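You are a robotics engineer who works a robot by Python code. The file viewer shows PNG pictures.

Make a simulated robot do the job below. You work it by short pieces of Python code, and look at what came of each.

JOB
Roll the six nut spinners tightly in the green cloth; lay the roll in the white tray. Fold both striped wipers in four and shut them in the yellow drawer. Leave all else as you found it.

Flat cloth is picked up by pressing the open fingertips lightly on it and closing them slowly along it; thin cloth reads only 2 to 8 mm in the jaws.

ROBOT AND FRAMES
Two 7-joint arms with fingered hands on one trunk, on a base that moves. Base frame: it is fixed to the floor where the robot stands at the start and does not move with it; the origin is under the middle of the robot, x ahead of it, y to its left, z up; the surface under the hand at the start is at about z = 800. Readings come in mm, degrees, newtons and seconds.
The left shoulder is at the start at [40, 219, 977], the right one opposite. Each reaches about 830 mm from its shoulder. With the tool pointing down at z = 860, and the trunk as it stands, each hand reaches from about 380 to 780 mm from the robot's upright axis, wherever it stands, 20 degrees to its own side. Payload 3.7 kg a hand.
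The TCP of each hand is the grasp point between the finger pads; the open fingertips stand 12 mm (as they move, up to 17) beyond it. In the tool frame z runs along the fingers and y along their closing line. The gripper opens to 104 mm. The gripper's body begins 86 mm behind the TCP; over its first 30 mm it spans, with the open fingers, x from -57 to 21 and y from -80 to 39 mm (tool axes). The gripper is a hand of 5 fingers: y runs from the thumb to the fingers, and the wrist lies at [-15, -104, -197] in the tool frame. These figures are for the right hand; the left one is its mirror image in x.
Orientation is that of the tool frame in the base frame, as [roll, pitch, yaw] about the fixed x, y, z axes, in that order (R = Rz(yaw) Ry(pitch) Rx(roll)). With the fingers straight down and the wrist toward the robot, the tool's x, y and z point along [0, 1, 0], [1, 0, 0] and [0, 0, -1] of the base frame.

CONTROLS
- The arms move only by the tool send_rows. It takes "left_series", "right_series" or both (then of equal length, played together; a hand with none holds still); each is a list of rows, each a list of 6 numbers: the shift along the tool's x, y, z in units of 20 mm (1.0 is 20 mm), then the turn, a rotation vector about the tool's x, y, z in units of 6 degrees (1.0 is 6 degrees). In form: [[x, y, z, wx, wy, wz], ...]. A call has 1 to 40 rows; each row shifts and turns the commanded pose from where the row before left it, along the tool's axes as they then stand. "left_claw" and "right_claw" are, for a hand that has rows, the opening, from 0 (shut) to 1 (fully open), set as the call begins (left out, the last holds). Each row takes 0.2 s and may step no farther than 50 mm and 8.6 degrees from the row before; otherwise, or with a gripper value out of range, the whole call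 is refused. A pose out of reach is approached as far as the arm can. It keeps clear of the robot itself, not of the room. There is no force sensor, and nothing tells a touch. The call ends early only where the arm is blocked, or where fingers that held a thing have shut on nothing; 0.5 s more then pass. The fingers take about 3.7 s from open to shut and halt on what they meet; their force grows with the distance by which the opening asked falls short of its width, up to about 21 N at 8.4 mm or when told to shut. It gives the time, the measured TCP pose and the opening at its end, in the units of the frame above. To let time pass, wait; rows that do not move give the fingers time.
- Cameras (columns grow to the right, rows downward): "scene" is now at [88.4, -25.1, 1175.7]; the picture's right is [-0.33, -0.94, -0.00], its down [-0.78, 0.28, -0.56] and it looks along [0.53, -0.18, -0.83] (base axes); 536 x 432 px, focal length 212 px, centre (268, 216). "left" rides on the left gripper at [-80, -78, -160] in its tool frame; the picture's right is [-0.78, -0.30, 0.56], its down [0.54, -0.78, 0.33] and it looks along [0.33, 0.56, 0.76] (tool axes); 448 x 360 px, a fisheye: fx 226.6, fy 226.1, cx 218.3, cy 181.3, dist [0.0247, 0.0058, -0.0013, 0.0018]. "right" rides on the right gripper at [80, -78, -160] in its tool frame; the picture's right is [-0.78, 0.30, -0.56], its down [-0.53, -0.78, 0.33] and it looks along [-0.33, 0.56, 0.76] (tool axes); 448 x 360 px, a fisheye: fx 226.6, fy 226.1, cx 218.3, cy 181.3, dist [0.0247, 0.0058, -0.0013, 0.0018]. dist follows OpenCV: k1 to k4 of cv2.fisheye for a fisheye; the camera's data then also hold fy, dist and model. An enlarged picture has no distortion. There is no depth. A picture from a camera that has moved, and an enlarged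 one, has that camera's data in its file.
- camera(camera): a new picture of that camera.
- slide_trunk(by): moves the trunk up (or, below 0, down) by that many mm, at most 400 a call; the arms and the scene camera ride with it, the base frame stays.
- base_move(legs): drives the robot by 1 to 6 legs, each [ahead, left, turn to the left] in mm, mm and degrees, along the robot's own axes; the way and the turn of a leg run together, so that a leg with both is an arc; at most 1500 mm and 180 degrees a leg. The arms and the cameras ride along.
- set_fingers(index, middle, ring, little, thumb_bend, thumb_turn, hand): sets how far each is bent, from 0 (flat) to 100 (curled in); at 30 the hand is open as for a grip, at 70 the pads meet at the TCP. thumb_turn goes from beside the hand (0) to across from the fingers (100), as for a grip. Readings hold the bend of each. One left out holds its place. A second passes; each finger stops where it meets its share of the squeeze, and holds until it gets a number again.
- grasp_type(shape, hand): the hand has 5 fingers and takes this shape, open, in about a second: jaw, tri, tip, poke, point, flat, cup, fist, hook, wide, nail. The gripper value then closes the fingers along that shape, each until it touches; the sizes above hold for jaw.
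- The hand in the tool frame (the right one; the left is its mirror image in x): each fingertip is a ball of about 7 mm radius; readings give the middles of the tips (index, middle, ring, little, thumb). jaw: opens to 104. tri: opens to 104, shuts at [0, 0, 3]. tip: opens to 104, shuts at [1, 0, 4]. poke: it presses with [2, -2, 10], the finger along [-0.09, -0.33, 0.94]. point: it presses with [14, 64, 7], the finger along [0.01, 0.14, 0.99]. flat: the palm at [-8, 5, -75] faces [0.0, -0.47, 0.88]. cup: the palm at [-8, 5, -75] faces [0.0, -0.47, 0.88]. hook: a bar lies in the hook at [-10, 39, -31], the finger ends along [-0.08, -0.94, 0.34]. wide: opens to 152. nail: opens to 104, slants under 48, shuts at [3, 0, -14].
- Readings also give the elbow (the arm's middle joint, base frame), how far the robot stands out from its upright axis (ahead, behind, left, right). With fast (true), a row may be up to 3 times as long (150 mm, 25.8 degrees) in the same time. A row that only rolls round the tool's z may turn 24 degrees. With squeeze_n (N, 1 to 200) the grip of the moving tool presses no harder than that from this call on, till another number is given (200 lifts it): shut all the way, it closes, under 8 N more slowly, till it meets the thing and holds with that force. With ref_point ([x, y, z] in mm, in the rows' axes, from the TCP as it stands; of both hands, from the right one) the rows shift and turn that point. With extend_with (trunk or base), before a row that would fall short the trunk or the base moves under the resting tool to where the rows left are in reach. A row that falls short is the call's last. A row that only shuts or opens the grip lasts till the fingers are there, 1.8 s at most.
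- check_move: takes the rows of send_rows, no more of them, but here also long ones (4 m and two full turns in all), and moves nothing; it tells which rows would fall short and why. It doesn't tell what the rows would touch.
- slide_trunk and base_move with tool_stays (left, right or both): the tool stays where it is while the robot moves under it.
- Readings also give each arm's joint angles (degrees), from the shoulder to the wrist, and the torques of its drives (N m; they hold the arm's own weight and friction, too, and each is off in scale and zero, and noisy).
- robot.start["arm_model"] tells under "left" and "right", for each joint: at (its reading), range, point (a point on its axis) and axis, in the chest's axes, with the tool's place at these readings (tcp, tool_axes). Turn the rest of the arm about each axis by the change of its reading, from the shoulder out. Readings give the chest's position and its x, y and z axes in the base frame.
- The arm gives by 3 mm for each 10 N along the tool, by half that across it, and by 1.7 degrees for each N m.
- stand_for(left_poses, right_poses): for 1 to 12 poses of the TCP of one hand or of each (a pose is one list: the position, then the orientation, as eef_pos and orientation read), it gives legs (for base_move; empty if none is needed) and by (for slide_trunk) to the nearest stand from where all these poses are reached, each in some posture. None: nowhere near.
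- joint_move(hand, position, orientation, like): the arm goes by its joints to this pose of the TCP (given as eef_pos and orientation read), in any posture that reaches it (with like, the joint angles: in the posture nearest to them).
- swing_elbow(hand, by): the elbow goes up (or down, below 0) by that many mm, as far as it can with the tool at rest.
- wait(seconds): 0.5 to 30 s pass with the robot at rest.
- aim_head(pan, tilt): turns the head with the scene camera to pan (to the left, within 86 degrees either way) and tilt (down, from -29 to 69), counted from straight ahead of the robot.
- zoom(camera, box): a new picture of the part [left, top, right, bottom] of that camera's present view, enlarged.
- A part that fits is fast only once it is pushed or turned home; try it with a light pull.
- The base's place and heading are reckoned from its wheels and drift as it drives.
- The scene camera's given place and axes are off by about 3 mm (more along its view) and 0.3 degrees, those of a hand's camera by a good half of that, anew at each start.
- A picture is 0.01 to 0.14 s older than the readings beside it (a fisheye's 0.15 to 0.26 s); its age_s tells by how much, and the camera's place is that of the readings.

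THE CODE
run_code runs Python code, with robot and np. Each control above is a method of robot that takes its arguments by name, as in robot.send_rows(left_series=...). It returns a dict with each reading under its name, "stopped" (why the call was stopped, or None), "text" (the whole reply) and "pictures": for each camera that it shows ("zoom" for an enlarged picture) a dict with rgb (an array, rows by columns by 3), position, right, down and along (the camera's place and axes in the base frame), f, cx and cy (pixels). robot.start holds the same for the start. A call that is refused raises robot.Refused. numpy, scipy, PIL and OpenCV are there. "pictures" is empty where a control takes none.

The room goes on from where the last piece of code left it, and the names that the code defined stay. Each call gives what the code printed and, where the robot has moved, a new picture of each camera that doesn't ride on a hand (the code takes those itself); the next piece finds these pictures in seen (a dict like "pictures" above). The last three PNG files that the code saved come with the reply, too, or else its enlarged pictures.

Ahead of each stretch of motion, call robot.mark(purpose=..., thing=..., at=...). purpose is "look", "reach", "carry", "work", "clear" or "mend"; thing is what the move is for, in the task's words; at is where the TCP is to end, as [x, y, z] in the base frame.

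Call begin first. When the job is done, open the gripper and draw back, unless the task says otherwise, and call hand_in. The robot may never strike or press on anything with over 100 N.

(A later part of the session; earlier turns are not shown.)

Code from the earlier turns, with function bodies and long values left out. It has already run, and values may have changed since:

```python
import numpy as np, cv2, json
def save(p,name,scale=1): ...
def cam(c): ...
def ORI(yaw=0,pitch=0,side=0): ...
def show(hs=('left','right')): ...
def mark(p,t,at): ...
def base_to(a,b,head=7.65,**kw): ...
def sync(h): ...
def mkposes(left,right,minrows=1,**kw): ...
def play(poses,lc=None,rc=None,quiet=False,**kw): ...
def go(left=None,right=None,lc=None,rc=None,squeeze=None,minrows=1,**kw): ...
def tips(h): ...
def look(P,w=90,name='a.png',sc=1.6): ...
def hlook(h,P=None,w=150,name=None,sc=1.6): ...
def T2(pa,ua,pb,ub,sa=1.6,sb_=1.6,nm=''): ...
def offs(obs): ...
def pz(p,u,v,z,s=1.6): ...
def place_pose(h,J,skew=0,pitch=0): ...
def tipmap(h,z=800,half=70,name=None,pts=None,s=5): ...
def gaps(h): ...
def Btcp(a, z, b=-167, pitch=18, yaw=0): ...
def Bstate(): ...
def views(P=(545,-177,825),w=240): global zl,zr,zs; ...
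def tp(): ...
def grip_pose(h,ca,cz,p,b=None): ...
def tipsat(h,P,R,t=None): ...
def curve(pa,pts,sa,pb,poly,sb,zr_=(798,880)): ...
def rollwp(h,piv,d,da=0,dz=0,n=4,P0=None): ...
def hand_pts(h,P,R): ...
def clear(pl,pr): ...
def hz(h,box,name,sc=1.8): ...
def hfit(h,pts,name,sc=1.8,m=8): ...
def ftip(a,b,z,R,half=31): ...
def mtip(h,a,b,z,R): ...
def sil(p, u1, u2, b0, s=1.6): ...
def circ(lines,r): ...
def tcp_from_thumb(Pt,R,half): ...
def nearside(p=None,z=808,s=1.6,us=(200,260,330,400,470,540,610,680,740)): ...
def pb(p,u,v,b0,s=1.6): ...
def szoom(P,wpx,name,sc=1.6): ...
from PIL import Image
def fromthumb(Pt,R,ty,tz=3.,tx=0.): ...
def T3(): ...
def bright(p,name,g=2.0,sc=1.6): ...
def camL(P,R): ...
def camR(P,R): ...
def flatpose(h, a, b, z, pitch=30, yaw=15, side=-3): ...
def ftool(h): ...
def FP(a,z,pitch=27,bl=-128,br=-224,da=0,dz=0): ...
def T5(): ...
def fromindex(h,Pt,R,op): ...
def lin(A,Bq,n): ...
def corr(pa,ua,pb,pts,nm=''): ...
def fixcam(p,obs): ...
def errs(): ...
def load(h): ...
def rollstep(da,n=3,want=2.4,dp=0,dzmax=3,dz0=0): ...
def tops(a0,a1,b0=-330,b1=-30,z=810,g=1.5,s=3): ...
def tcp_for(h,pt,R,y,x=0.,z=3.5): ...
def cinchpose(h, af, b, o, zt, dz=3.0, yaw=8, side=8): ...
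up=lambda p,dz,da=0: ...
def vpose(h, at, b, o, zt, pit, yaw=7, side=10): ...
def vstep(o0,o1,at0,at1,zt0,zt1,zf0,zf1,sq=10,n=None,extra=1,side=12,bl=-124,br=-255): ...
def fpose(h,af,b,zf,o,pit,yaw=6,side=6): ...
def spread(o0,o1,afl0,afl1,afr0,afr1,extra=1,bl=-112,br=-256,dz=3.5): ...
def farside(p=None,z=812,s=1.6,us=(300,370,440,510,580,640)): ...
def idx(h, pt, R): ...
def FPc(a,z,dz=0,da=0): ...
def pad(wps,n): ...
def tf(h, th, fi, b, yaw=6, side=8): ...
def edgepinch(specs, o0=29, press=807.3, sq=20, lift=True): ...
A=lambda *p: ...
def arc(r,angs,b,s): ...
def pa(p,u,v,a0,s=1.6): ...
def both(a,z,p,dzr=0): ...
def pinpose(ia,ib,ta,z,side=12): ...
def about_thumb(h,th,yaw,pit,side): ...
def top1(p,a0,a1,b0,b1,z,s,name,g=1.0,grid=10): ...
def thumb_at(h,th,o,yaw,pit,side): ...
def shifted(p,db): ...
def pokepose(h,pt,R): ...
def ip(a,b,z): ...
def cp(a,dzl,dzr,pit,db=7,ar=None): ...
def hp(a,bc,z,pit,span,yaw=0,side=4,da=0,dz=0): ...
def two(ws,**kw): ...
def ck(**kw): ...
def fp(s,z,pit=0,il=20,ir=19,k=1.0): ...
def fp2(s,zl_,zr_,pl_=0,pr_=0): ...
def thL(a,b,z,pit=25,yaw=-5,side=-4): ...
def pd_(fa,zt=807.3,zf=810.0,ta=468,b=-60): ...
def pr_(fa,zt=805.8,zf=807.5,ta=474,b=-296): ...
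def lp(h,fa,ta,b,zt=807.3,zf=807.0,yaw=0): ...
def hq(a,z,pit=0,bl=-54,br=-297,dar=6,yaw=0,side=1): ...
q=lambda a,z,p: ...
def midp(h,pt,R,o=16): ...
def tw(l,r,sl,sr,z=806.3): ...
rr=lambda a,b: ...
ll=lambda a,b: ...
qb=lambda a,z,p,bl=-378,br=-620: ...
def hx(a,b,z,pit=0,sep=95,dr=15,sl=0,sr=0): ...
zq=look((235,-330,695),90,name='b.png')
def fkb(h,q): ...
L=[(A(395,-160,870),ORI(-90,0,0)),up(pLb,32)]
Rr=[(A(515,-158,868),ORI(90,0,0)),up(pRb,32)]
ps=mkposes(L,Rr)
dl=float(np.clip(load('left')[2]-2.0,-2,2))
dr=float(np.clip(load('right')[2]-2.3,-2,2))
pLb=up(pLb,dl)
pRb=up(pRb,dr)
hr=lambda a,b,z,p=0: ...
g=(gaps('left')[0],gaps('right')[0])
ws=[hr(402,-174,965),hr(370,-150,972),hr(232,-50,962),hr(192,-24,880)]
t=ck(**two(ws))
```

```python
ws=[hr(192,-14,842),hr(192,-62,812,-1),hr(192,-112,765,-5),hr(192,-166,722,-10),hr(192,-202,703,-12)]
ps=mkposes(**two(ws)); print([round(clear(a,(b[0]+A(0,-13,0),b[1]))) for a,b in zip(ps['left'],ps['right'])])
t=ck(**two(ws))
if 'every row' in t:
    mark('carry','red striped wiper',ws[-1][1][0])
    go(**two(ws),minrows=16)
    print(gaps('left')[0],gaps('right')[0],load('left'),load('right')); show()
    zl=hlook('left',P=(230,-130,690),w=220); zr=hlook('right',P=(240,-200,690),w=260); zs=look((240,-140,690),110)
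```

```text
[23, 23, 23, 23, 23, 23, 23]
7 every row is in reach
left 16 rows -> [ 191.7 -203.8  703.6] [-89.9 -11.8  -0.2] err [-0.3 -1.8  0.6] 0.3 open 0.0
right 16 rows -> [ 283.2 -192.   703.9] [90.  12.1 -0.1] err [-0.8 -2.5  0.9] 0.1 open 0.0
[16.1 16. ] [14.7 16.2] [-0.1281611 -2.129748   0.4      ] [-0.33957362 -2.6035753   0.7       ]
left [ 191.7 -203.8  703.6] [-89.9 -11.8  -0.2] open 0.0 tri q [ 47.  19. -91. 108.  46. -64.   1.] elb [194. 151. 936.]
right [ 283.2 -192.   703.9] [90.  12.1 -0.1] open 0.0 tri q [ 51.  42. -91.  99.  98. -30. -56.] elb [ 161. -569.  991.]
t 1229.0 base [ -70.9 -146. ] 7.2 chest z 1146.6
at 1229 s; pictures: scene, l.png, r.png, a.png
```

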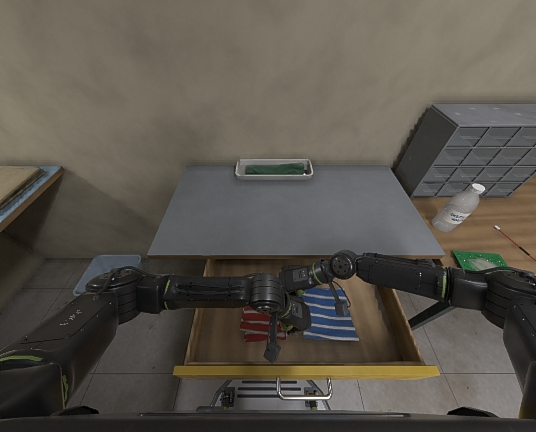

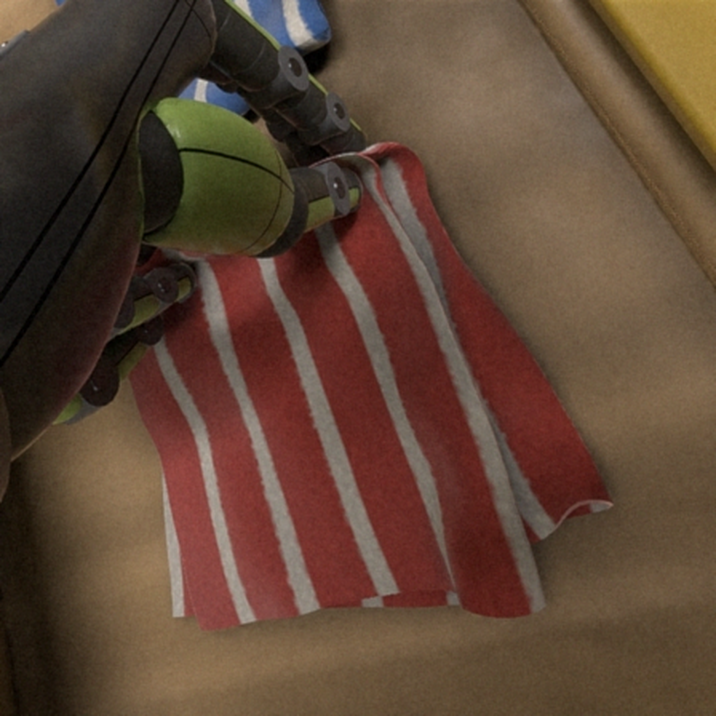

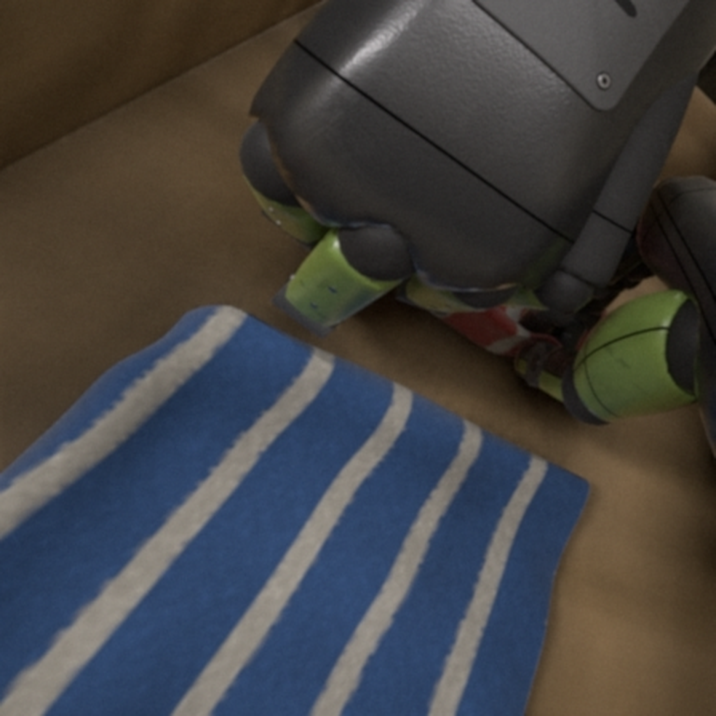

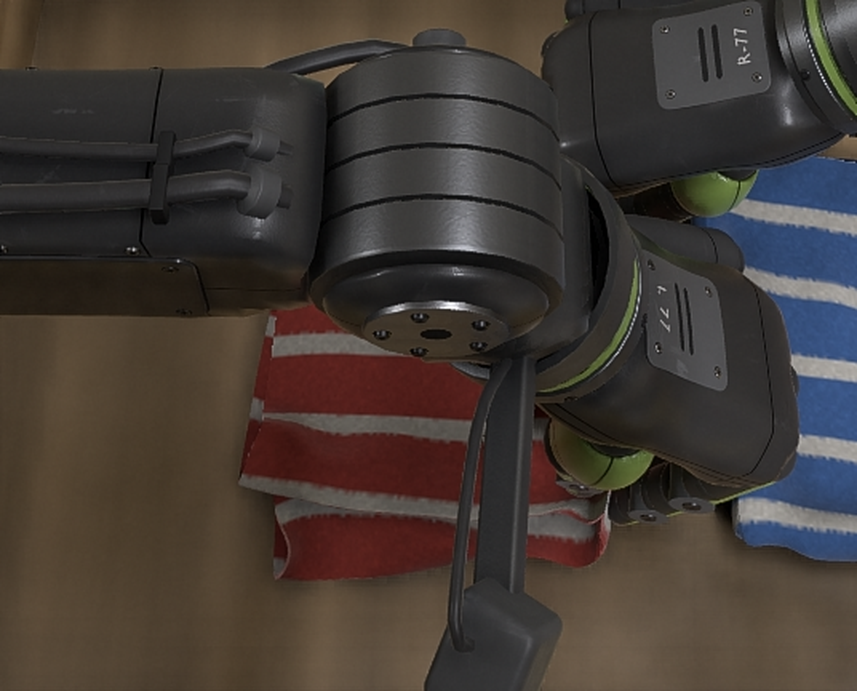

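```python
top1(zl,120,340,-240,-20,690,4,'t1.png',g=1.5,grid=20)
top1(zq,120,340,-440,-220,692,4,'t2.png',g=1.5,grid=20)
```

```text
at 1229 s; pictures: t1.png, t2.png
```

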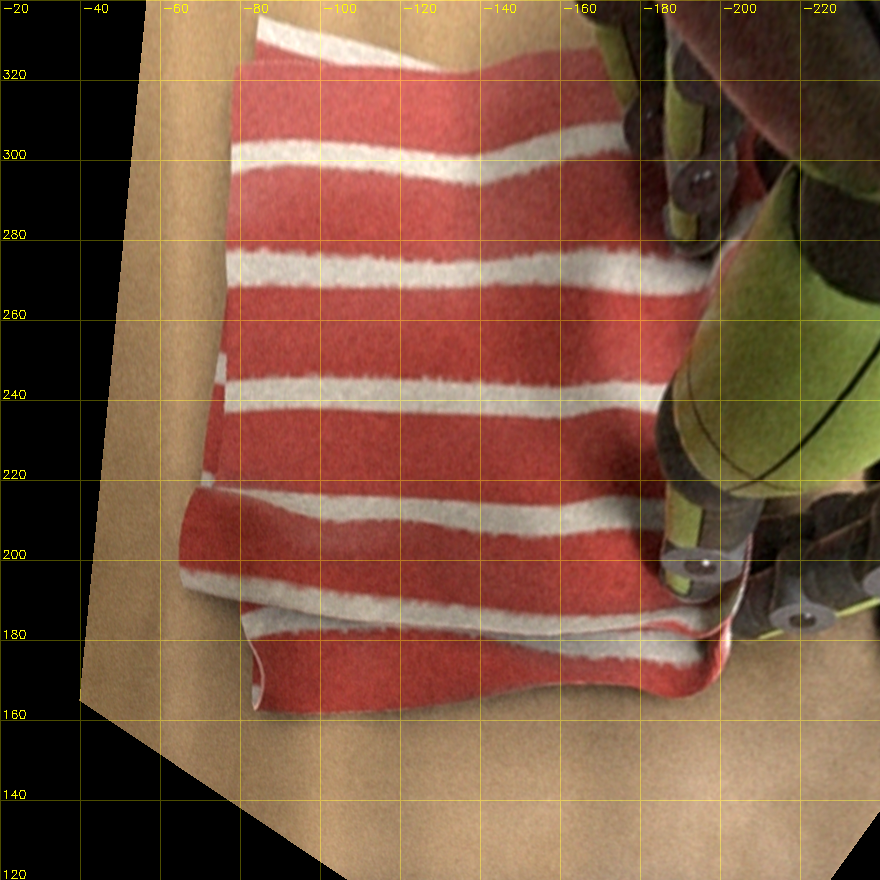

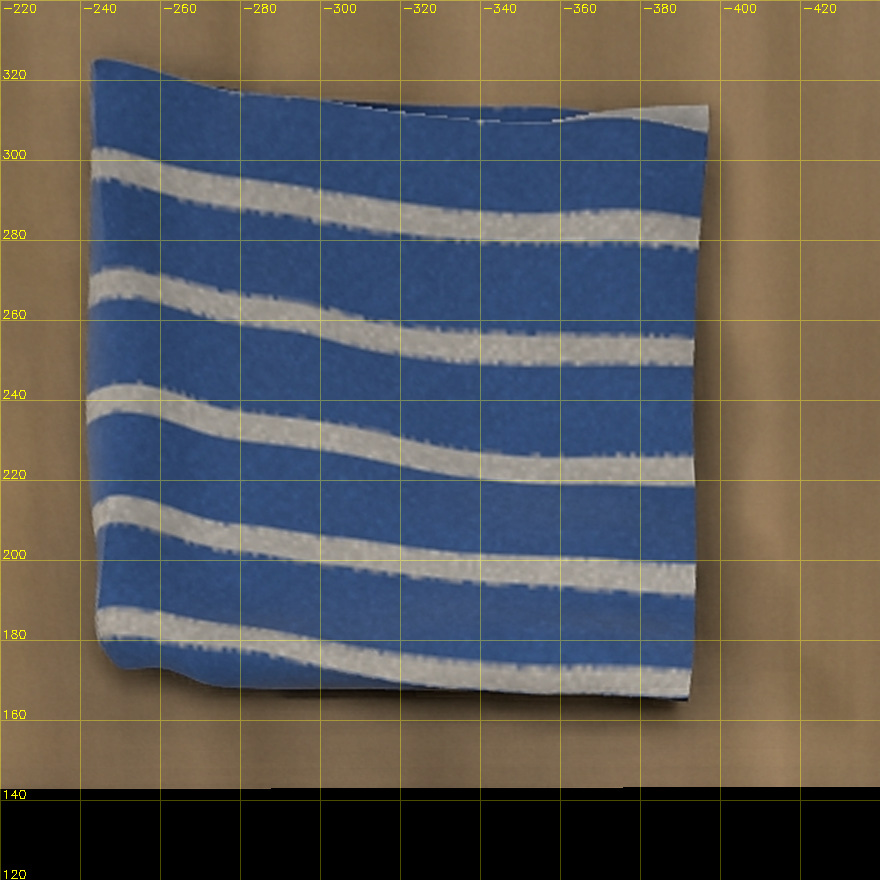

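```python
mark('clear','red striped wiper',hr(192,-212,770)[1][0])
go(**two([hr(192,-199,706,-11)]),lc=32,rc=32,minrows=6)
go(**two([hr(192,-208,726,-8),hr(192,-214,772,-2)]),minrows=5)
print(gaps('left')[0],gaps('right')[0])
zl=hlook('left',P=(235,-160,695),w=220); zr=hlook('right',P=(240,-250,695),w=260); zs=look((240,-190,695),150)
```

```text
left 6 rows -> [ 192.7 -200.1  706.2] [-89.8 -11.3  -0.3] err [ 0.7 -1.1  0.2] 0.5 open 32.8
right 6 rows -> [ 283.6 -187.9  705.8] [89.9 11.1  0.1] err [-0.4 -1.4 -0.2] 0.2 open 32.8
left 5 rows -> [ 191.5 -213.8  772.7] [-89.8  -2.3   0. ] err [-0.5  0.2  0.7] 0.4 open 32.4
right 5 rows -> [ 283.4 -202.3  772.6] [90.   2.1  0. ] err [-0.6 -0.8  0.6] 0.1 open 32.8
[48.9 48.3] [48.7 48.7]
at 1233 s; pictures: scene, l.png, r.png, a.png
```

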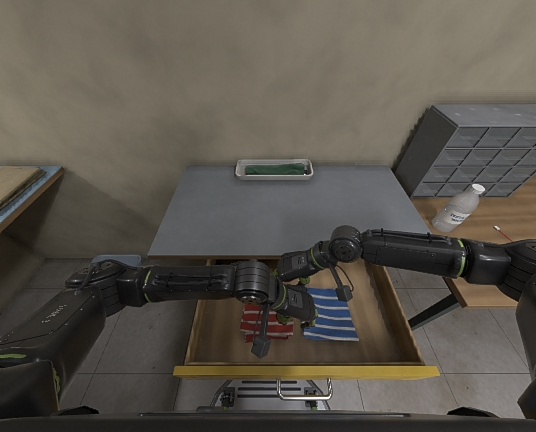

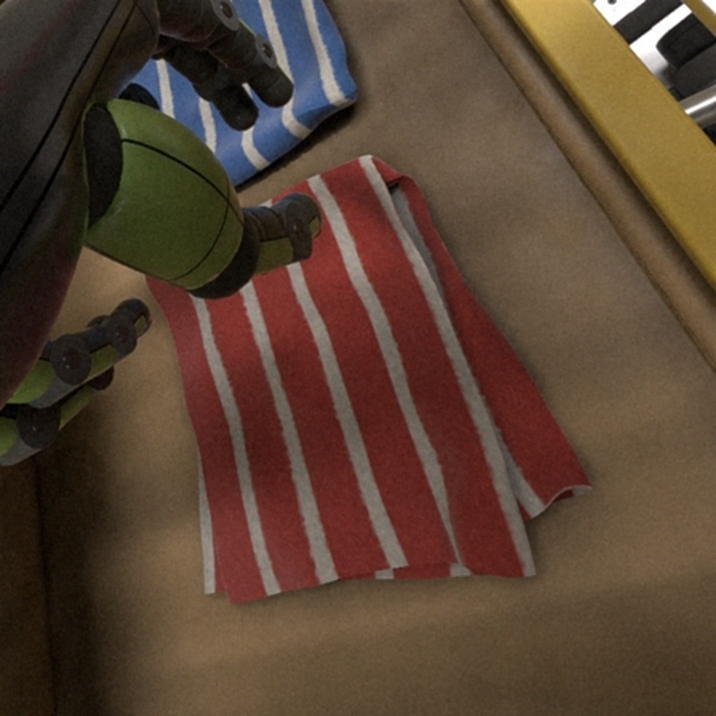

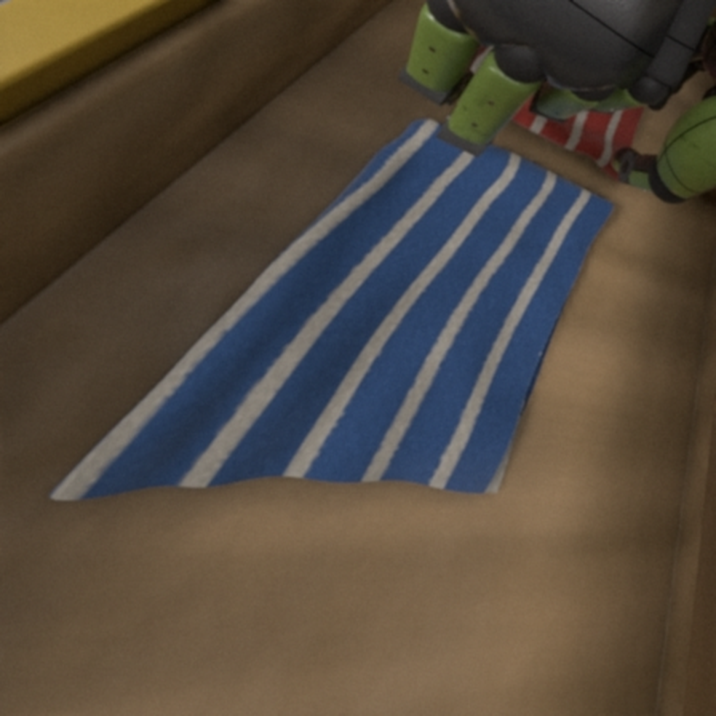

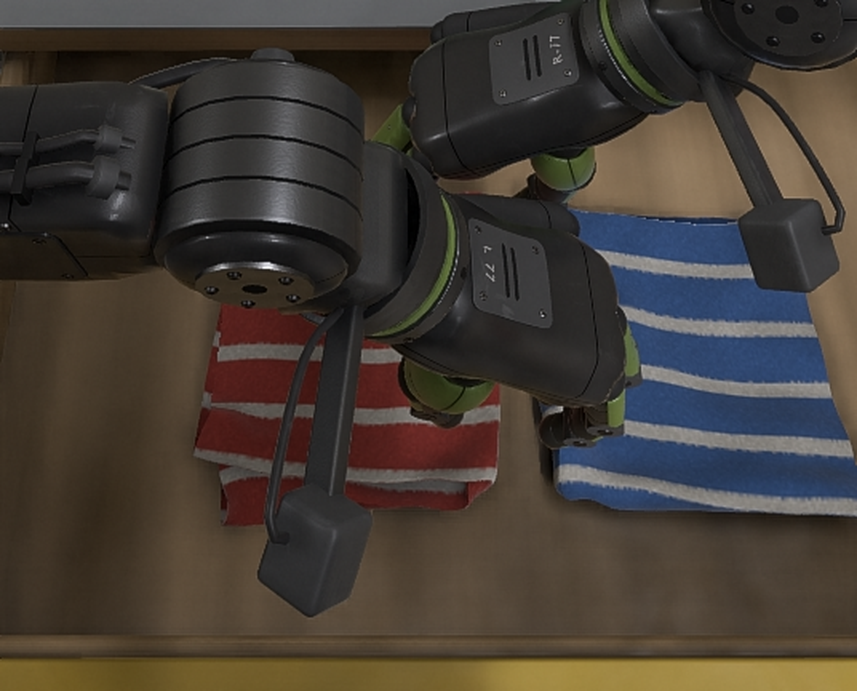

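```python
mark('clear','red striped wiper',(310,-430,860))
L=[(A(200,-170,830),ORI(-85,0,0)),(A(300,40,900),ORI(-45,5,0))]; Rr=[(A(290,-250,830),ORI(88,0,0)),(A(310,-430,860),ORI(60,5,0))]
ps=mkposes(L,Rr); print([round(clear(a,(b[0]+A(0,-13,0),b[1]))) for a,b in zip(ps['left'],ps['right'])]); t=ck(left=L,right=Rr)
if 'every row' in t:
    go(left=L,right=Rr); show()
    zs=look((240,-230,695),170); zr=hlook('right',P=(240,-310,695),w=150); zl=hlook('left',P=(240,-140,695),w=150)
    for n in ('l.png','r.png','a.png'):
        im=np.array(Image.open(n).convert('RGB')).astype(float); Image.fromarray((255*np.clip(im*1.5/255,0,1)).astype(np.uint8)).save(n)
```

```text
[30, 19, 57, 106, 167, 234, 304, 375]
8 every row is in reach
left 8 rows -> [300.   39.7 900.8] [-44.8   4.8   0.1] err [-0.  -0.3  0.8] 0.3 open 32.4
right 8 rows -> [ 309.7 -430.5  859.8] [60.3  5.3 -0.1] err [-0.3 -0.5 -0.2] 0.4 open 32.8
left [300.   39.7 900.8] [-44.8   4.8   0.1] open 32.4 tri q [ 50.  76. -61. 136.  65. -49.  17.] elb [  51.  374. 1094.]
right [ 309.7 -430.5  859.8] [60.3  5.3 -0.1] open 32.8 tri q [ 67.  85. -86. 117. 108. -39. -44.] elb [  15. -682. 1129.]
t 1235.0 base [ -71. -146.] 7.2 chest z 1146.6
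at 1235 s; pictures: scene, l.png, r.png, a.png
```

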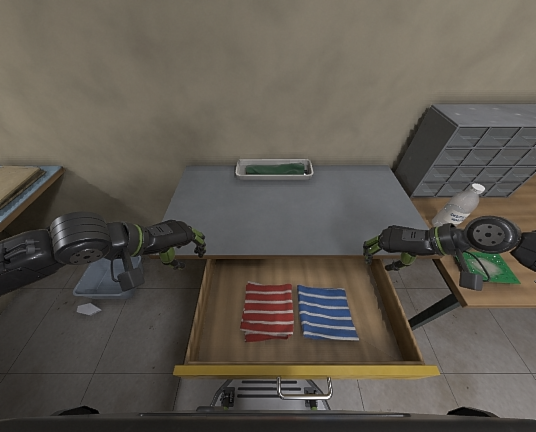

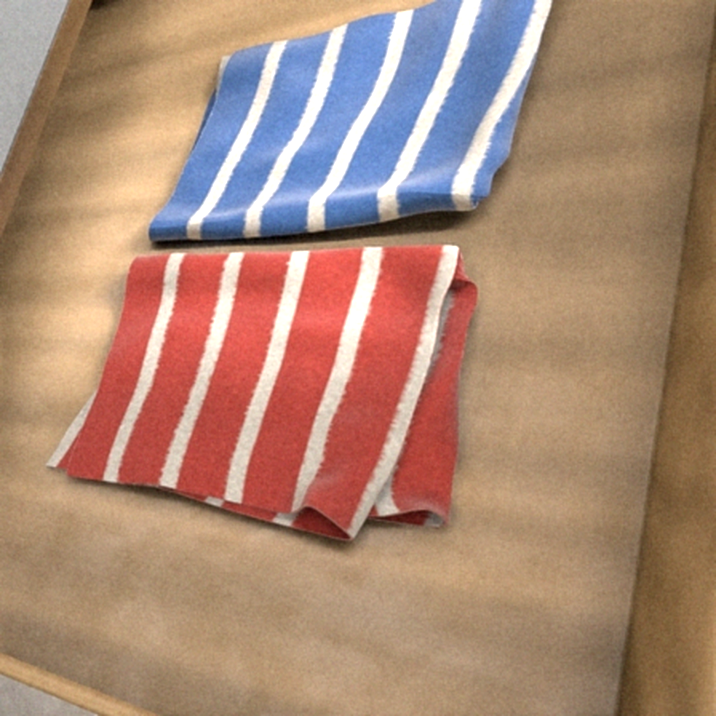

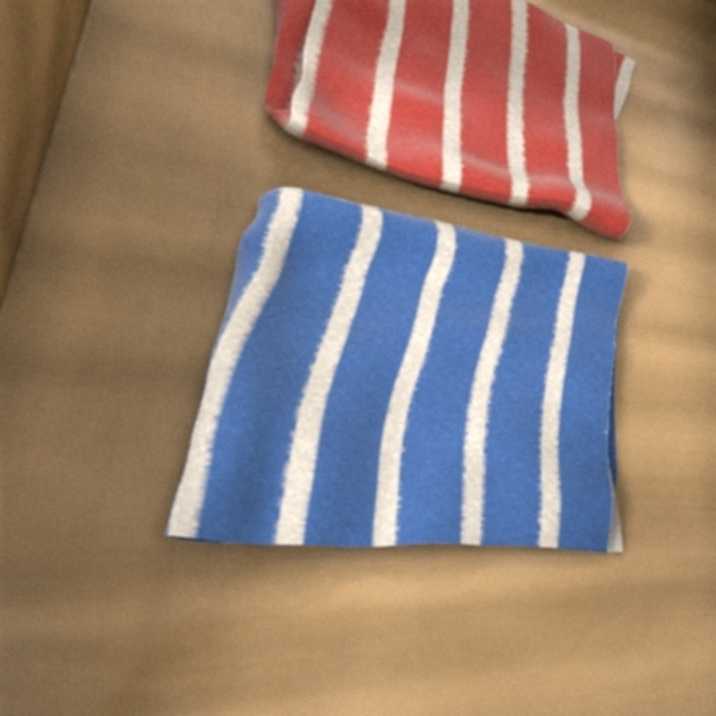

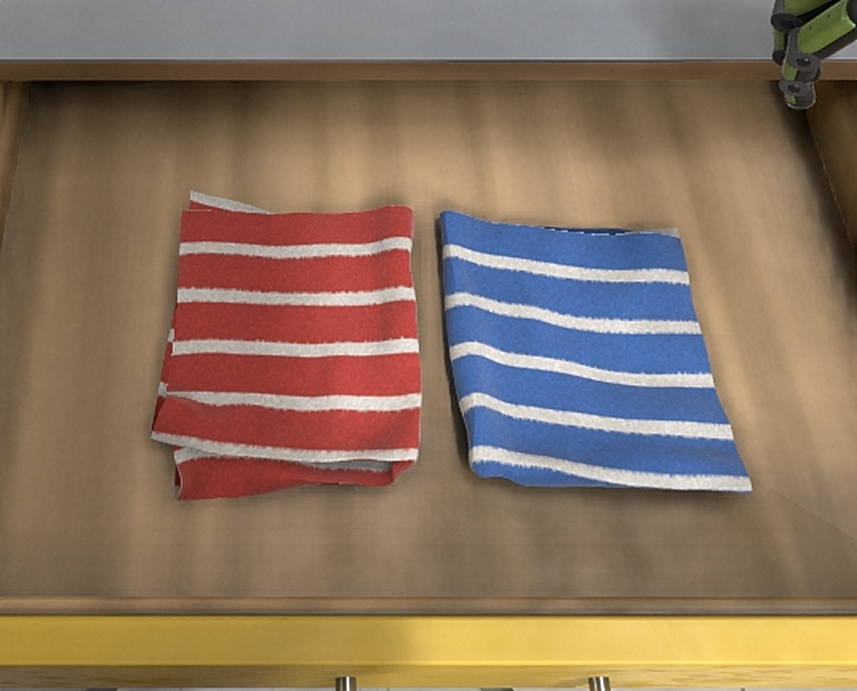

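```python
zr_=shifted(zr,-12)
print('blue')
T2(zs,(752,491),zr_,(166,536),nm='near right corner')
T2(zs,(680,228),zr_,(622,552),nm='far right S1 corner')
T2(zs,(441,211),zr_,(628,263),nm='far left corner')
T2(zs,(441,211),zl,(150,232),nm='far left corner (l)')
T2(zs,(735,432),zr_,(288,545),nm='S7 right end'); T2(zs,(714,380),zr_,(385,546),nm='S8 right end'); T2(zs,(700,328),zr_,(471,545),nm='S9 right end')
for u,poly in [((490,455),[(290,190),(272,260),(235,330),(210,400),(183,536)]),((600,478),[(290,190),(272,260),(235,330),(210,400),(183,536)]),((480,403),[(372,208),(350,280),(320,370),(298,450),(288,545)]),((470,349),[(447,224),(440,270),(410,360),(390,440),(385,546)])]:
    corr(zs,u,zr_,poly,'blue top')
print('red')
T2(zs,(190,191),zl,(46,466),nm='far left S1 corner'); T2(zs,(183,210),zl,(69,475),nm='far left top corner')
T2(zs,(151,436),zl,(352,541),nm='near left top'); T2(zs,(178,500),zl,(445,524),nm='near left lower')
T2(zs,(157,400),zl,(310,508),nm='loop top left'); T2(zs,(413,208),zl,(131,258),nm='far right')
T2(zs,(418,455),zl,(451,246),nm='S6 right')
T2(zs,(419,400),zl,(372,248),nm='S7 right'); T2(zs,(417,346),zl,(300,252),nm='S8 right')
```

```text
blue
near right corner [ 164.3 -395.1  704.8] [1.6 1.6]
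far right S1 corner [ 315.3 -398.4  688.8] [0.5 0.5]
far left corner [ 324.9 -245.2  693.5] [0.6 0.6]
far left corner (l) [ 321.6 -244.6  696.9] [1.1 1.1]
S7 right end [ 194.9 -396.6  698.2] [1.7 1.7]
S8 right end [ 224.2 -395.1  690.5] [1.4 1.4]
S9 right end [ 253.5 -394.8  689.8] [1.2 1.2]
blue top [ 182.6 -258.9  695.1] 0.1 [284. 214.]
blue top [ 172.2 -319.   690.4] 0.1 [229. 348.]
blue top [ 210.3 -257.3  690.9] 0.1 [364. 233.]
blue top [ 240.6 -255.1  689.2] 0.0 [444. 247.]
red
far left S1 corner [340.9 -81.7 686.9] [0.2 0.2]
far left top corner [326.1 -78.1 688.5] [1.2 1.2]
near left top [193.2 -69.  690.2] [0.4 0.4]
near left lower [163.7 -86.2 682.9] [0.5 0.5]
loop top left [207.7 -73.7 710.4] [0.8 0.8]
far right [ 327.2 -227.4  693.5] [0.9 0.9]
S6 right [ 181.  -218.3  701.4] [0.1 0.1]
S7 right [ 209.8 -221.4  698.9] [0. 0.]
S8 right [ 239.8 -222.7  697.1] [0.1 0.1]
at 1235 s; pictures: none, as the robot has not moved
```

```python
o=32.4
tl=lambda a,b,z: thumb_at('left',(a,b,z),o,-50,22,0)
L=[tl(215,-66,770),tl(200,-75,722),tl(200,-75,692.3)]
t=ck(left=L+[tl(176,-78,692.3)])
if 'every row' in t:
    mark('work','red striped wiper',tl(176,-78,692.3)[0])
    go(left=L,minrows=8); print(np.round(tips('left')[[0,1,4]],1),load('left'))
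    zl=hlook('left',P=(215,-100,695),w=170)
    bright(zl,'l.png',1.5) if False else None
```

```text
7 every row is in reach
left 8 rows -> [212.2 -92.5 706.6] [-49.9  22.2   0. ] err [-1.8 -0.7  3.1] 0.2 open 32.4
[[ 220.1 -116.5  711.7]
 [ 233.4 -104.4  711.7]
 [ 200.3  -78.1  696.2]] [-1.64187941 -0.99755743  2.9165608 ]
at 1237 s; pictures: scene, l.png
```

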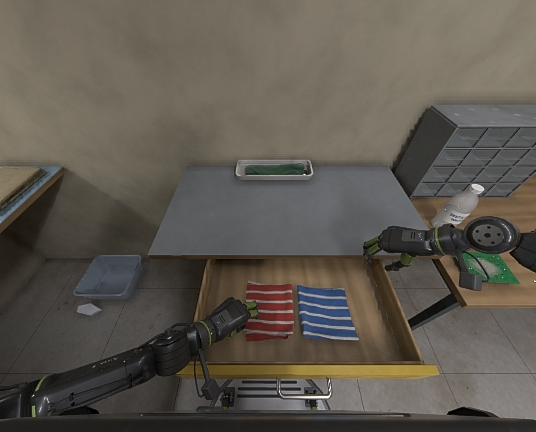

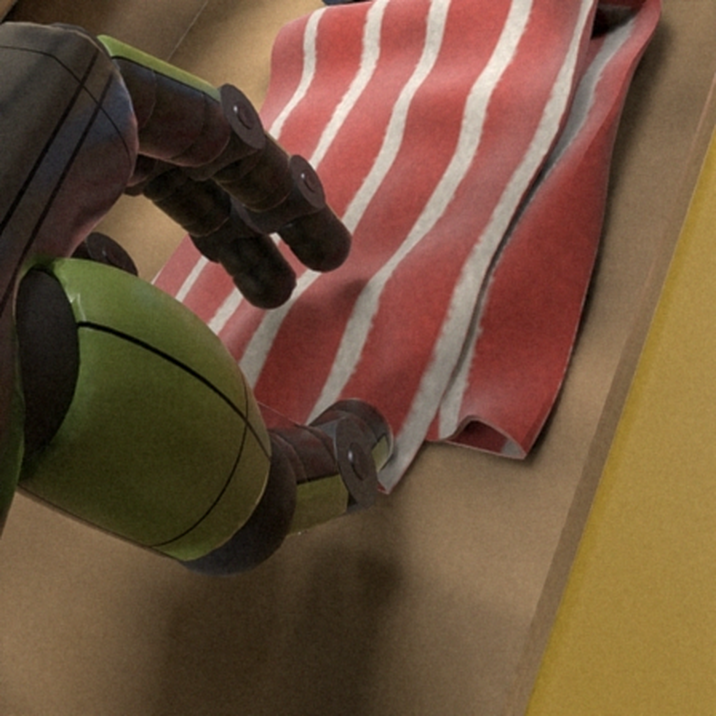

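```python
go(left=[tl(190,-73,693),tl(178,-73,693)],minrows=4); print(np.round(tips('left')[[0,1,4]],1),load('left'))
mark('clear','red striped wiper',(280,20,880))
go(left=[tl(178,-73,715),tl(205,-40,790),(A(290,30,880),ORI(-45,8,0))],minrows=6)
zs=look((240,-230,695),170); zl=hlook('left',P=(240,-140,695),w=150)
for n in ('l.png','a.png'):
    im=np.array(Image.open(n).convert('RGB')).astype(float); Image.fromarray((255*np.clip(im*1.5/255,0,1)).astype(np.uint8)).save(n)
```

```text
left 4 rows -> [192.7 -91.2 707.8] [-50.   22.2   0.2] err [ 0.7 -1.4  3.6] 0.3 open 32.0
[[ 200.6 -115.2  712.8]
 [ 213.9 -103.1  712.9]
 [ 179.3  -75.8  695.9]] [ 0.85861777 -1.690121    3.4165608 ]
left 6 rows -> [290.2  29.6 881.6] [-45.1   8.1   0.3] err [ 0.2 -0.4  1.6] 0.3 open 30.4
at 1241 s; pictures: scene, l.png, a.png
```

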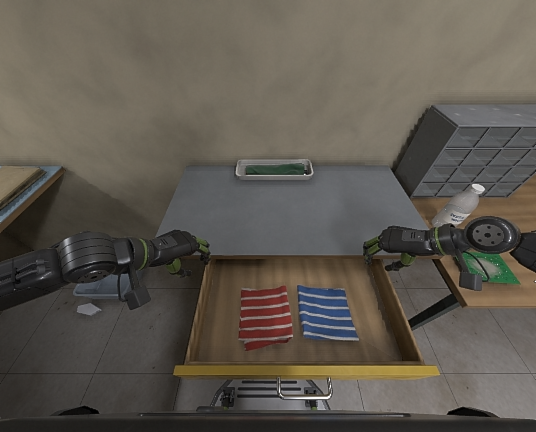

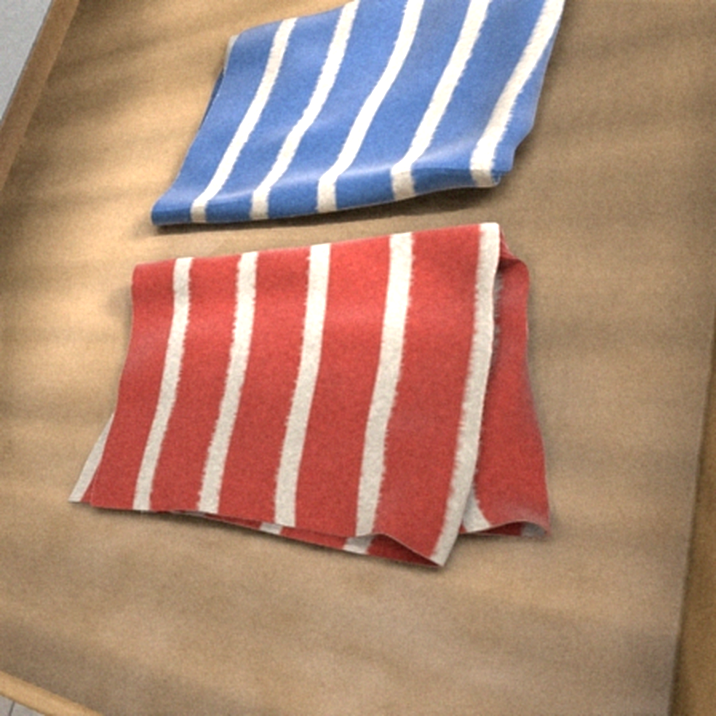

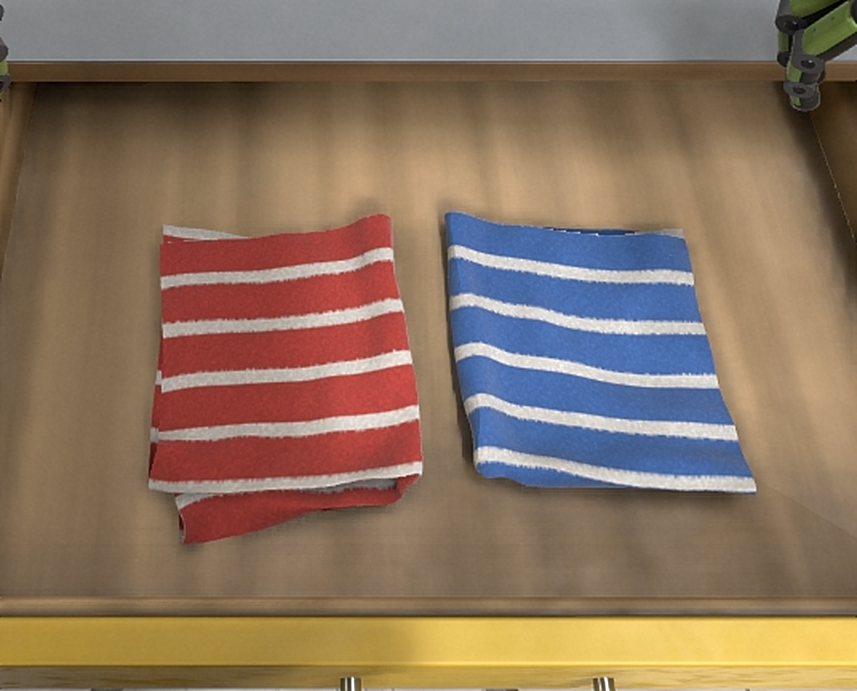

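```python
mark('reach','yellow drawer',(50,-228,716))
r=base_to(-225,-150); print(r['stopped']); sync('left'); sync('right'); show()
RH=ORI(0,60,0); zt=RH[:,2]
bar=A(50.5,-228,715.5)
Rr=[(A(90,-360,850),ORI(30,25,0)),(A(15,-255,790),ORI(5,52,0)),(bar-zt*45,RH)]
t=ck(right=Rr+[(bar+zt*3,RH),(bar+zt*3+A(300,0,0),RH)])
m=1e9
for P,R in mkposes(None,Rr)['right']:
    pts,r_=hand_pts('right',P,R)
    for p,rr_ in zip(pts,r_):
        if p[0]>82-rr_: m=min(m,p[2]-rr_-770)
print(m)
```

```text
STOPPED: stopped in leg 1: the robot was blocked (the scanner: something stands in the base's way); the commanded pose is now the measured one
stopped in leg 1: the robot was blocked (the scanner: something stands in the base's way); the commanded pose is now the measured one
left [254.2  29.  880.6] [-45.1   8.1   0.2] open 30.4 tri q [ 46.  77. -64. 138.  55. -42.  22.] elb [   7.  373. 1092.]
right [ 274.2 -430.9  860. ] [60.5  5.2 -0.1] open 32.8 tri q [ 67.  85. -86. 117. 108. -39. -44.] elb [ -19. -683. 1130.]
t 1243.9 base [-100.9 -151.9] 7.5 chest z 1147.6
19 right hand would fall short: row 3, 4, 5, 6, 7, 8, 9, 10 (row 3: joint 4 at its end (1 is at the shoulder); short by 10.0 mm and 2.0 degrees; another posture of the arm reaches the last pose; with extend_with the robot looks for a place from which the rows are in reach)
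62.734804979190244
at 1244 s; pictures: scene
```

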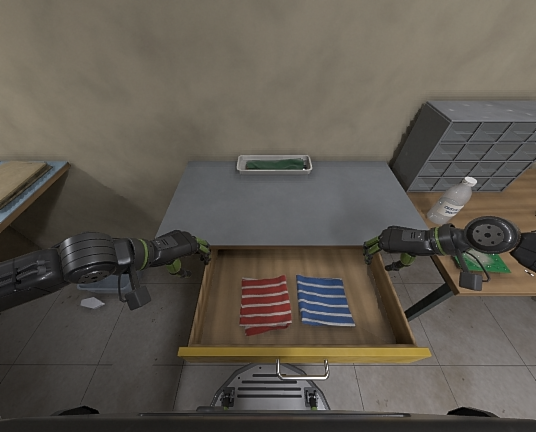

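```python
RH=ORI(0,64,0); zt=RH[:,2]
def margin(h,ws):
    m=1e9
    for P,R in (mkposes(None,ws)['right'] if h=='right' else mkposes(ws,None)['left']):
        pts,r_=hand_pts(h,P,R)
        for p,rr_ in zip(pts,r_):
            if 82-rr_<p[0]<114+rr_: m=min(m,p[2]-rr_-770)
            if p[0]>82-rr_ and abs(p[1]+513)<10+rr_: m=min(m,p[2]-rr_-755)
    return m
for Rr in ([(A(275,-385,855),ORI(25,45,0)),(A(230,-350,842),ORI(8,62,0)),(A(110,-300,826),ORI(0,65,0)),(A(25,-255,805),ORI(0,65,0)),(bar-zt*45,RH)],
           [(A(275,-385,855),ORI(25,45,0)),(A(230,-350,842),ORI(15,62,0)),(A(110,-300,826),ORI(15,65,0)),(A(25,-255,805),ORI(15,65,0)),(bar-ORI(15,64,0)[:,2]*45,ORI(15,64,0))]):
    Rf=Rr[-1][1]
    t=ck(right=Rr+[(bar+zt*3,Rf),(bar+zt*3+A(300,0,0),Rf)]); print(margin('right',Rr))
```

```text
25 right hand would fall short: row 15, 16 (row 15: the arm would meet the robot's body; short by 38.0 mm and 0.0 degrees; another posture of the arm reaches the last pose; with extend_with the robot looks for a place from which the rows are in reach)
3.5157907413349676
25 every row is in reach
3.0945479340787188
at 1244 s; pictures: scene
```

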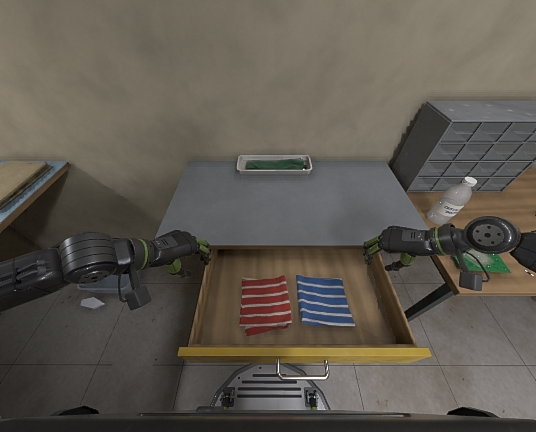

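```python
show()
```

```text
left [254.2  29.  880.6] [-45.1   8.1   0.2] open 30.4 tri q [ 46.  77. -64. 138.  55. -42.  22.] elb [   7.  373. 1092.]
right [ 274.2 -430.9  860. ] [60.5  5.2 -0.1] open 32.8 tri q [ 67.  85. -86. 117. 108. -39. -44.] elb [ -19. -683. 1130.]
t 1243.9 base [-100.9 -151.9] 7.5 chest z 1147.6
at 1244 s; pictures: none, as the robot has not moved
```

```python
S=cam('scene'); save(S,'s.png',1.6)
z1=look(A(150,-240,740),w=300,name='a.png')
cR=cam('right'); save(cR,'r.png',1.6)
print(bar, Rr)
```

```text
[  50.5 -228.   715.5] [(array([ 275., -385.,  855.]), array([[-0.42261826,  0.64085638,  0.64085638],
       [ 0.90630779,  0.29883624,  0.29883624],
       [ 0.        ,  0.70710678, -0.70710678]])), (array([ 230., -350.,  842.]), array([[-0.25881905,  0.45347471,  0.85286188],
       [ 0.96592583,  0.12150818,  0.22852365],
       [ 0.        ,  0.88294759, -0.46947156]])), (array([ 110., -300.,  826.]), array([[-0.25881905,  0.40821789,  0.8754261 ],
       [ 0.96592583,  0.10938165,  0.23456972],
       [ 0.        ,  0.90630779, -0.42261826]])), (array([  25., -255.,  805.]), array([[-0.25881905,  0.40821789,  0.8754261 ],
       [ 0.96592583,  0.10938165,  0.23456972],
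       [ 0.        ,  0.90630779, -0.42261826]])), (array([  11.43242282, -238.46812576,  735.22670161]), array([[-0.25881905,  0.42343401,  0.86816838],
       [ 0.96592583,  0.1134588 ,  0.23262502],
       [ 0.        ,  0.89879405, -0.43837115]]))]
at 1244 s; pictures: s.png, a.png, r.png
```

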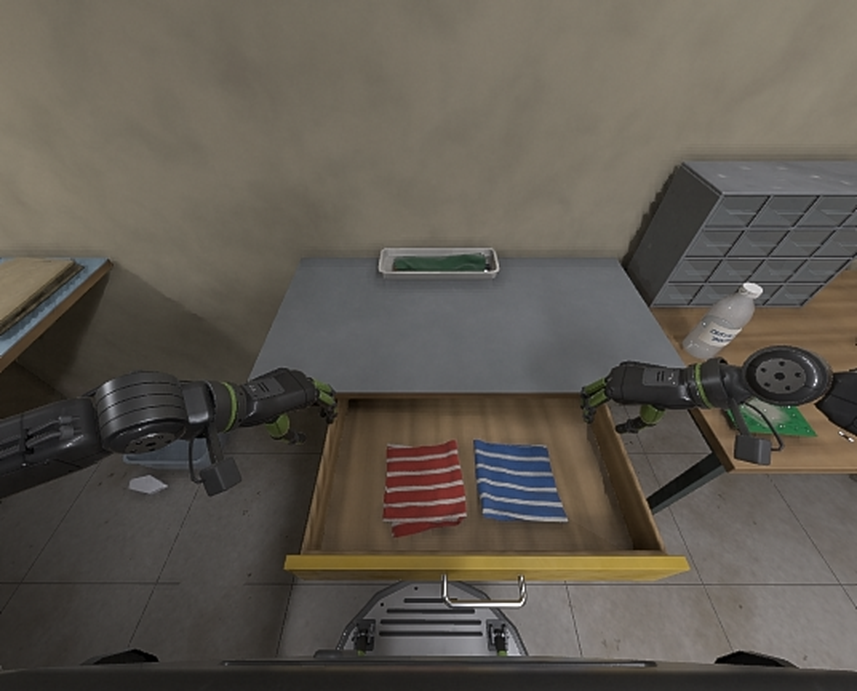

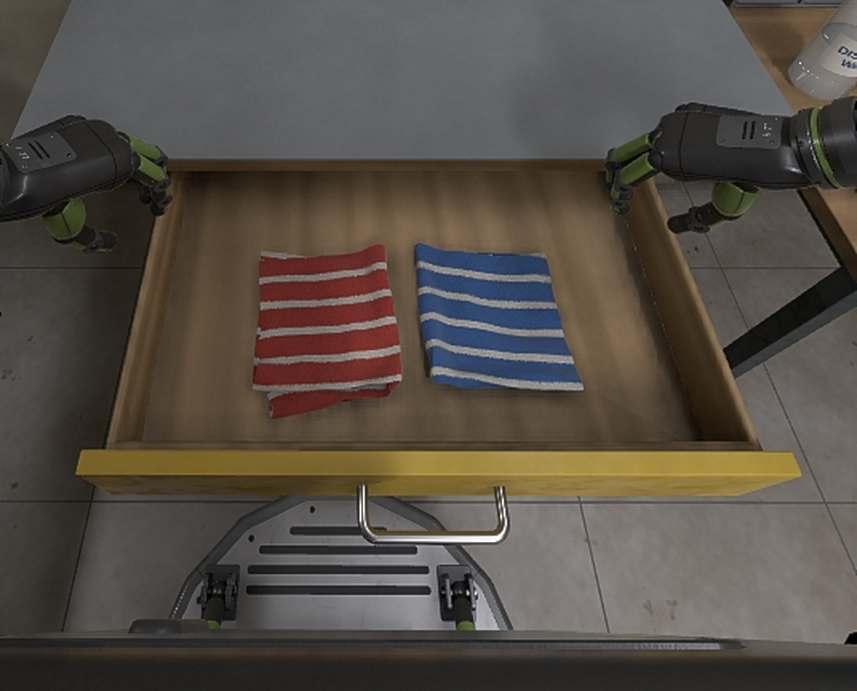

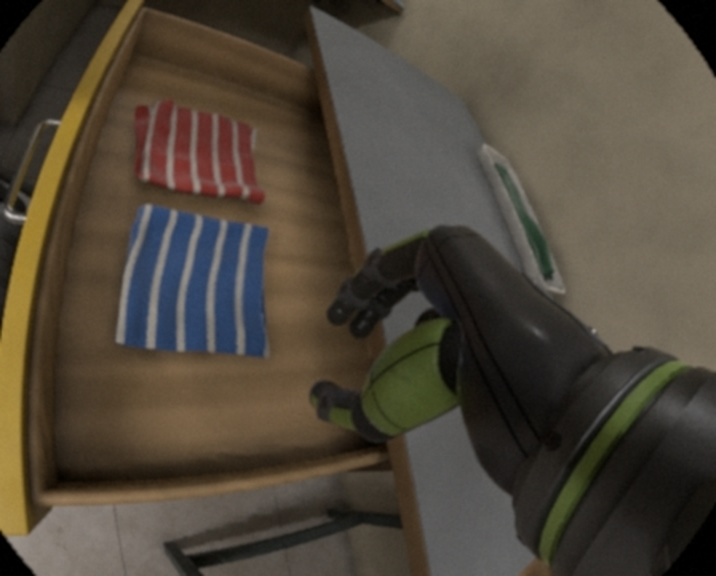

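```python
Rr2=[(A(275,-385,860),ORI(25,45,0)),(A(230,-350,850),ORI(15,62,0)),(A(110,-300,834),ORI(15,65,0)),(A(22,-255,812),ORI(15,65,0)),(bar-ORI(15,64,0)[:,2]*45,ORI(15,64,0))]
t=ck(right=Rr2)
try: print(margin('right',Rr2))
except Exception as e: print(e)
```

```text
17 every row is in reach
16.49739178630705
at 1244 s; pictures: scene
```

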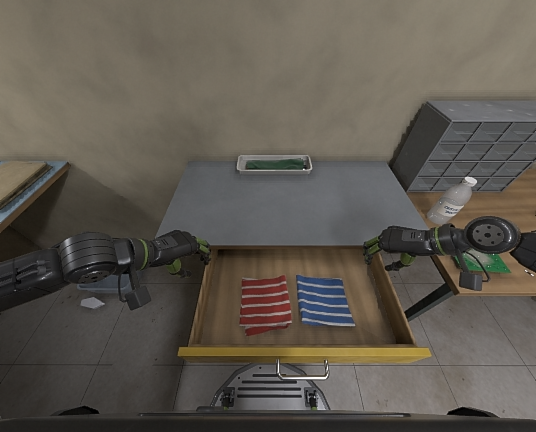

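```python
mark('reach','yellow drawer handle',Rr2[-1][0])
r=go(right=Rr2,rc=36)
print(r.get('stopped')); show(); print(load('right'))
hr=hlook('right',P=bar,w=260,name='r.png')
zs=look(A(60,-240,720),w=150,name='a.png')
```

```text
right 17 rows -> [  12.6 -239.   735.1] [15.1 64.3 -0.2] err [ 1.2 -0.5 -0.1] 0.3 open 35.1
None
left [252.9  30.  880.9] [-45.1   8.2   0.2] open 30.4 tri q [ 46.  77. -64. 138.  56. -42.  22.] elb [   7.  373. 1091.]
right [  12.6 -239.   735.1] [15.1 64.3 -0.2] open 35.1 tri q [  -8.   36. -104.   94.   65.  100.  -63.] elb [-105. -541.  884.]
t 1248.3 base [-100.9 -151.9] 7.5 chest z 1147.4
[ 1.66315717 -0.63581012 -0.32670161]
at 1248 s; pictures: scene, r.png, a.png
```

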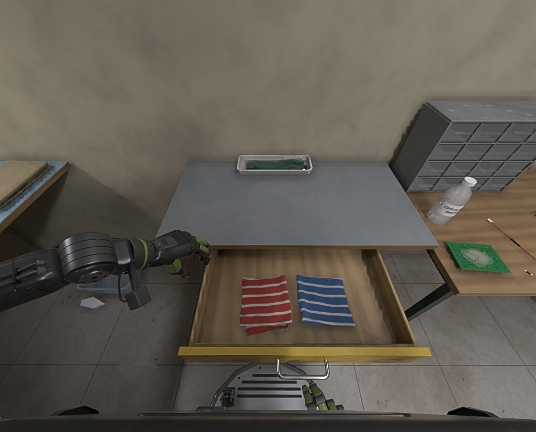

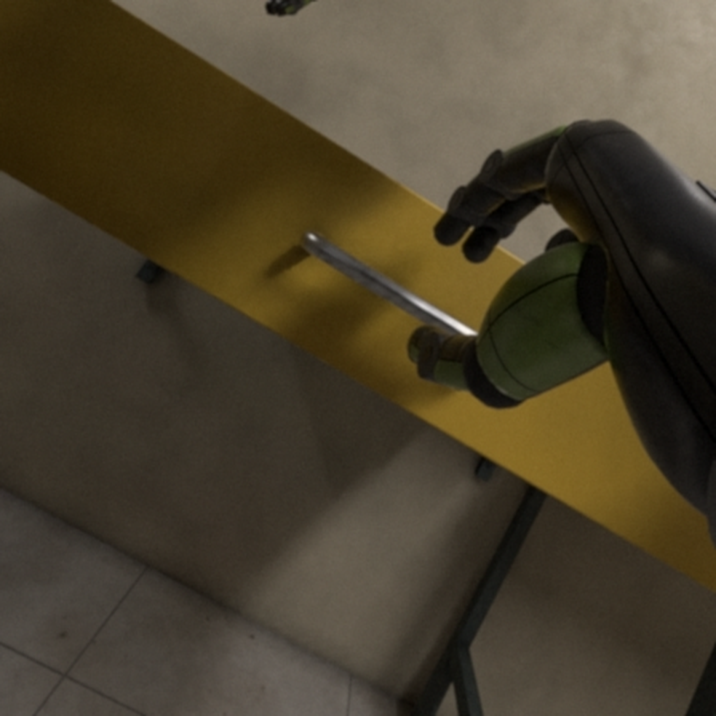

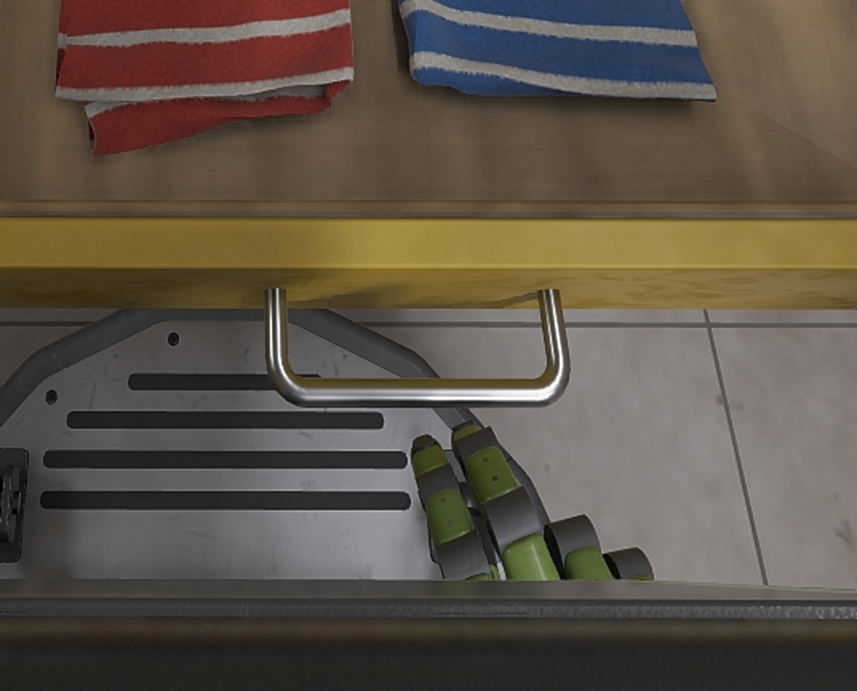

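```python
for uv in [(330,252),(390,290),(450,323)]:
    print(pa(hr,*uv,50.5), pa(hr,*uv,55))
for uv in [(320,392),(420,392),(520,392)]:
    print(pz(zs,*uv,715.5))
corr(shifted(hr,-12),(390,290),zs,[(290,392),(550,392)],'bar')
print(tips('right'))
print('index tip in scene', pz(zs,424,443,755), pz(zs,466,428,755))
```

```text
[  50.5 -184.8  720.9] [  55.  -184.4  720.7]
[  50.5 -219.3  720.1] [  55.  -219.5  719.8]
[  50.5 -253.4  721.3] [  55.  -254.3  721. ]
[  46.18292651 -192.64745024  715.5       ]
[  46.21022527 -234.98069779  715.5       ]
[  46.23752656 -277.31785465  715.5       ]
bar [  45.8 -230.   720.2] 1.1 [407. 392.]
[[  24.9742168  -226.8903016   756.02102328]
 [  28.83462075 -243.66274712  755.10322556]
 [ -32.19435443 -276.50532581  752.50337692]
 [ -34.46218831 -289.72412324  754.76619021]
 [   4.75241132 -241.64551433  710.33194056]]
index tip in scene [  27.10655803 -229.46665062  755.        ] [  31.69872313 -246.4130869   755.        ]
at 1248 s; pictures: none, as the robot has not moved
```

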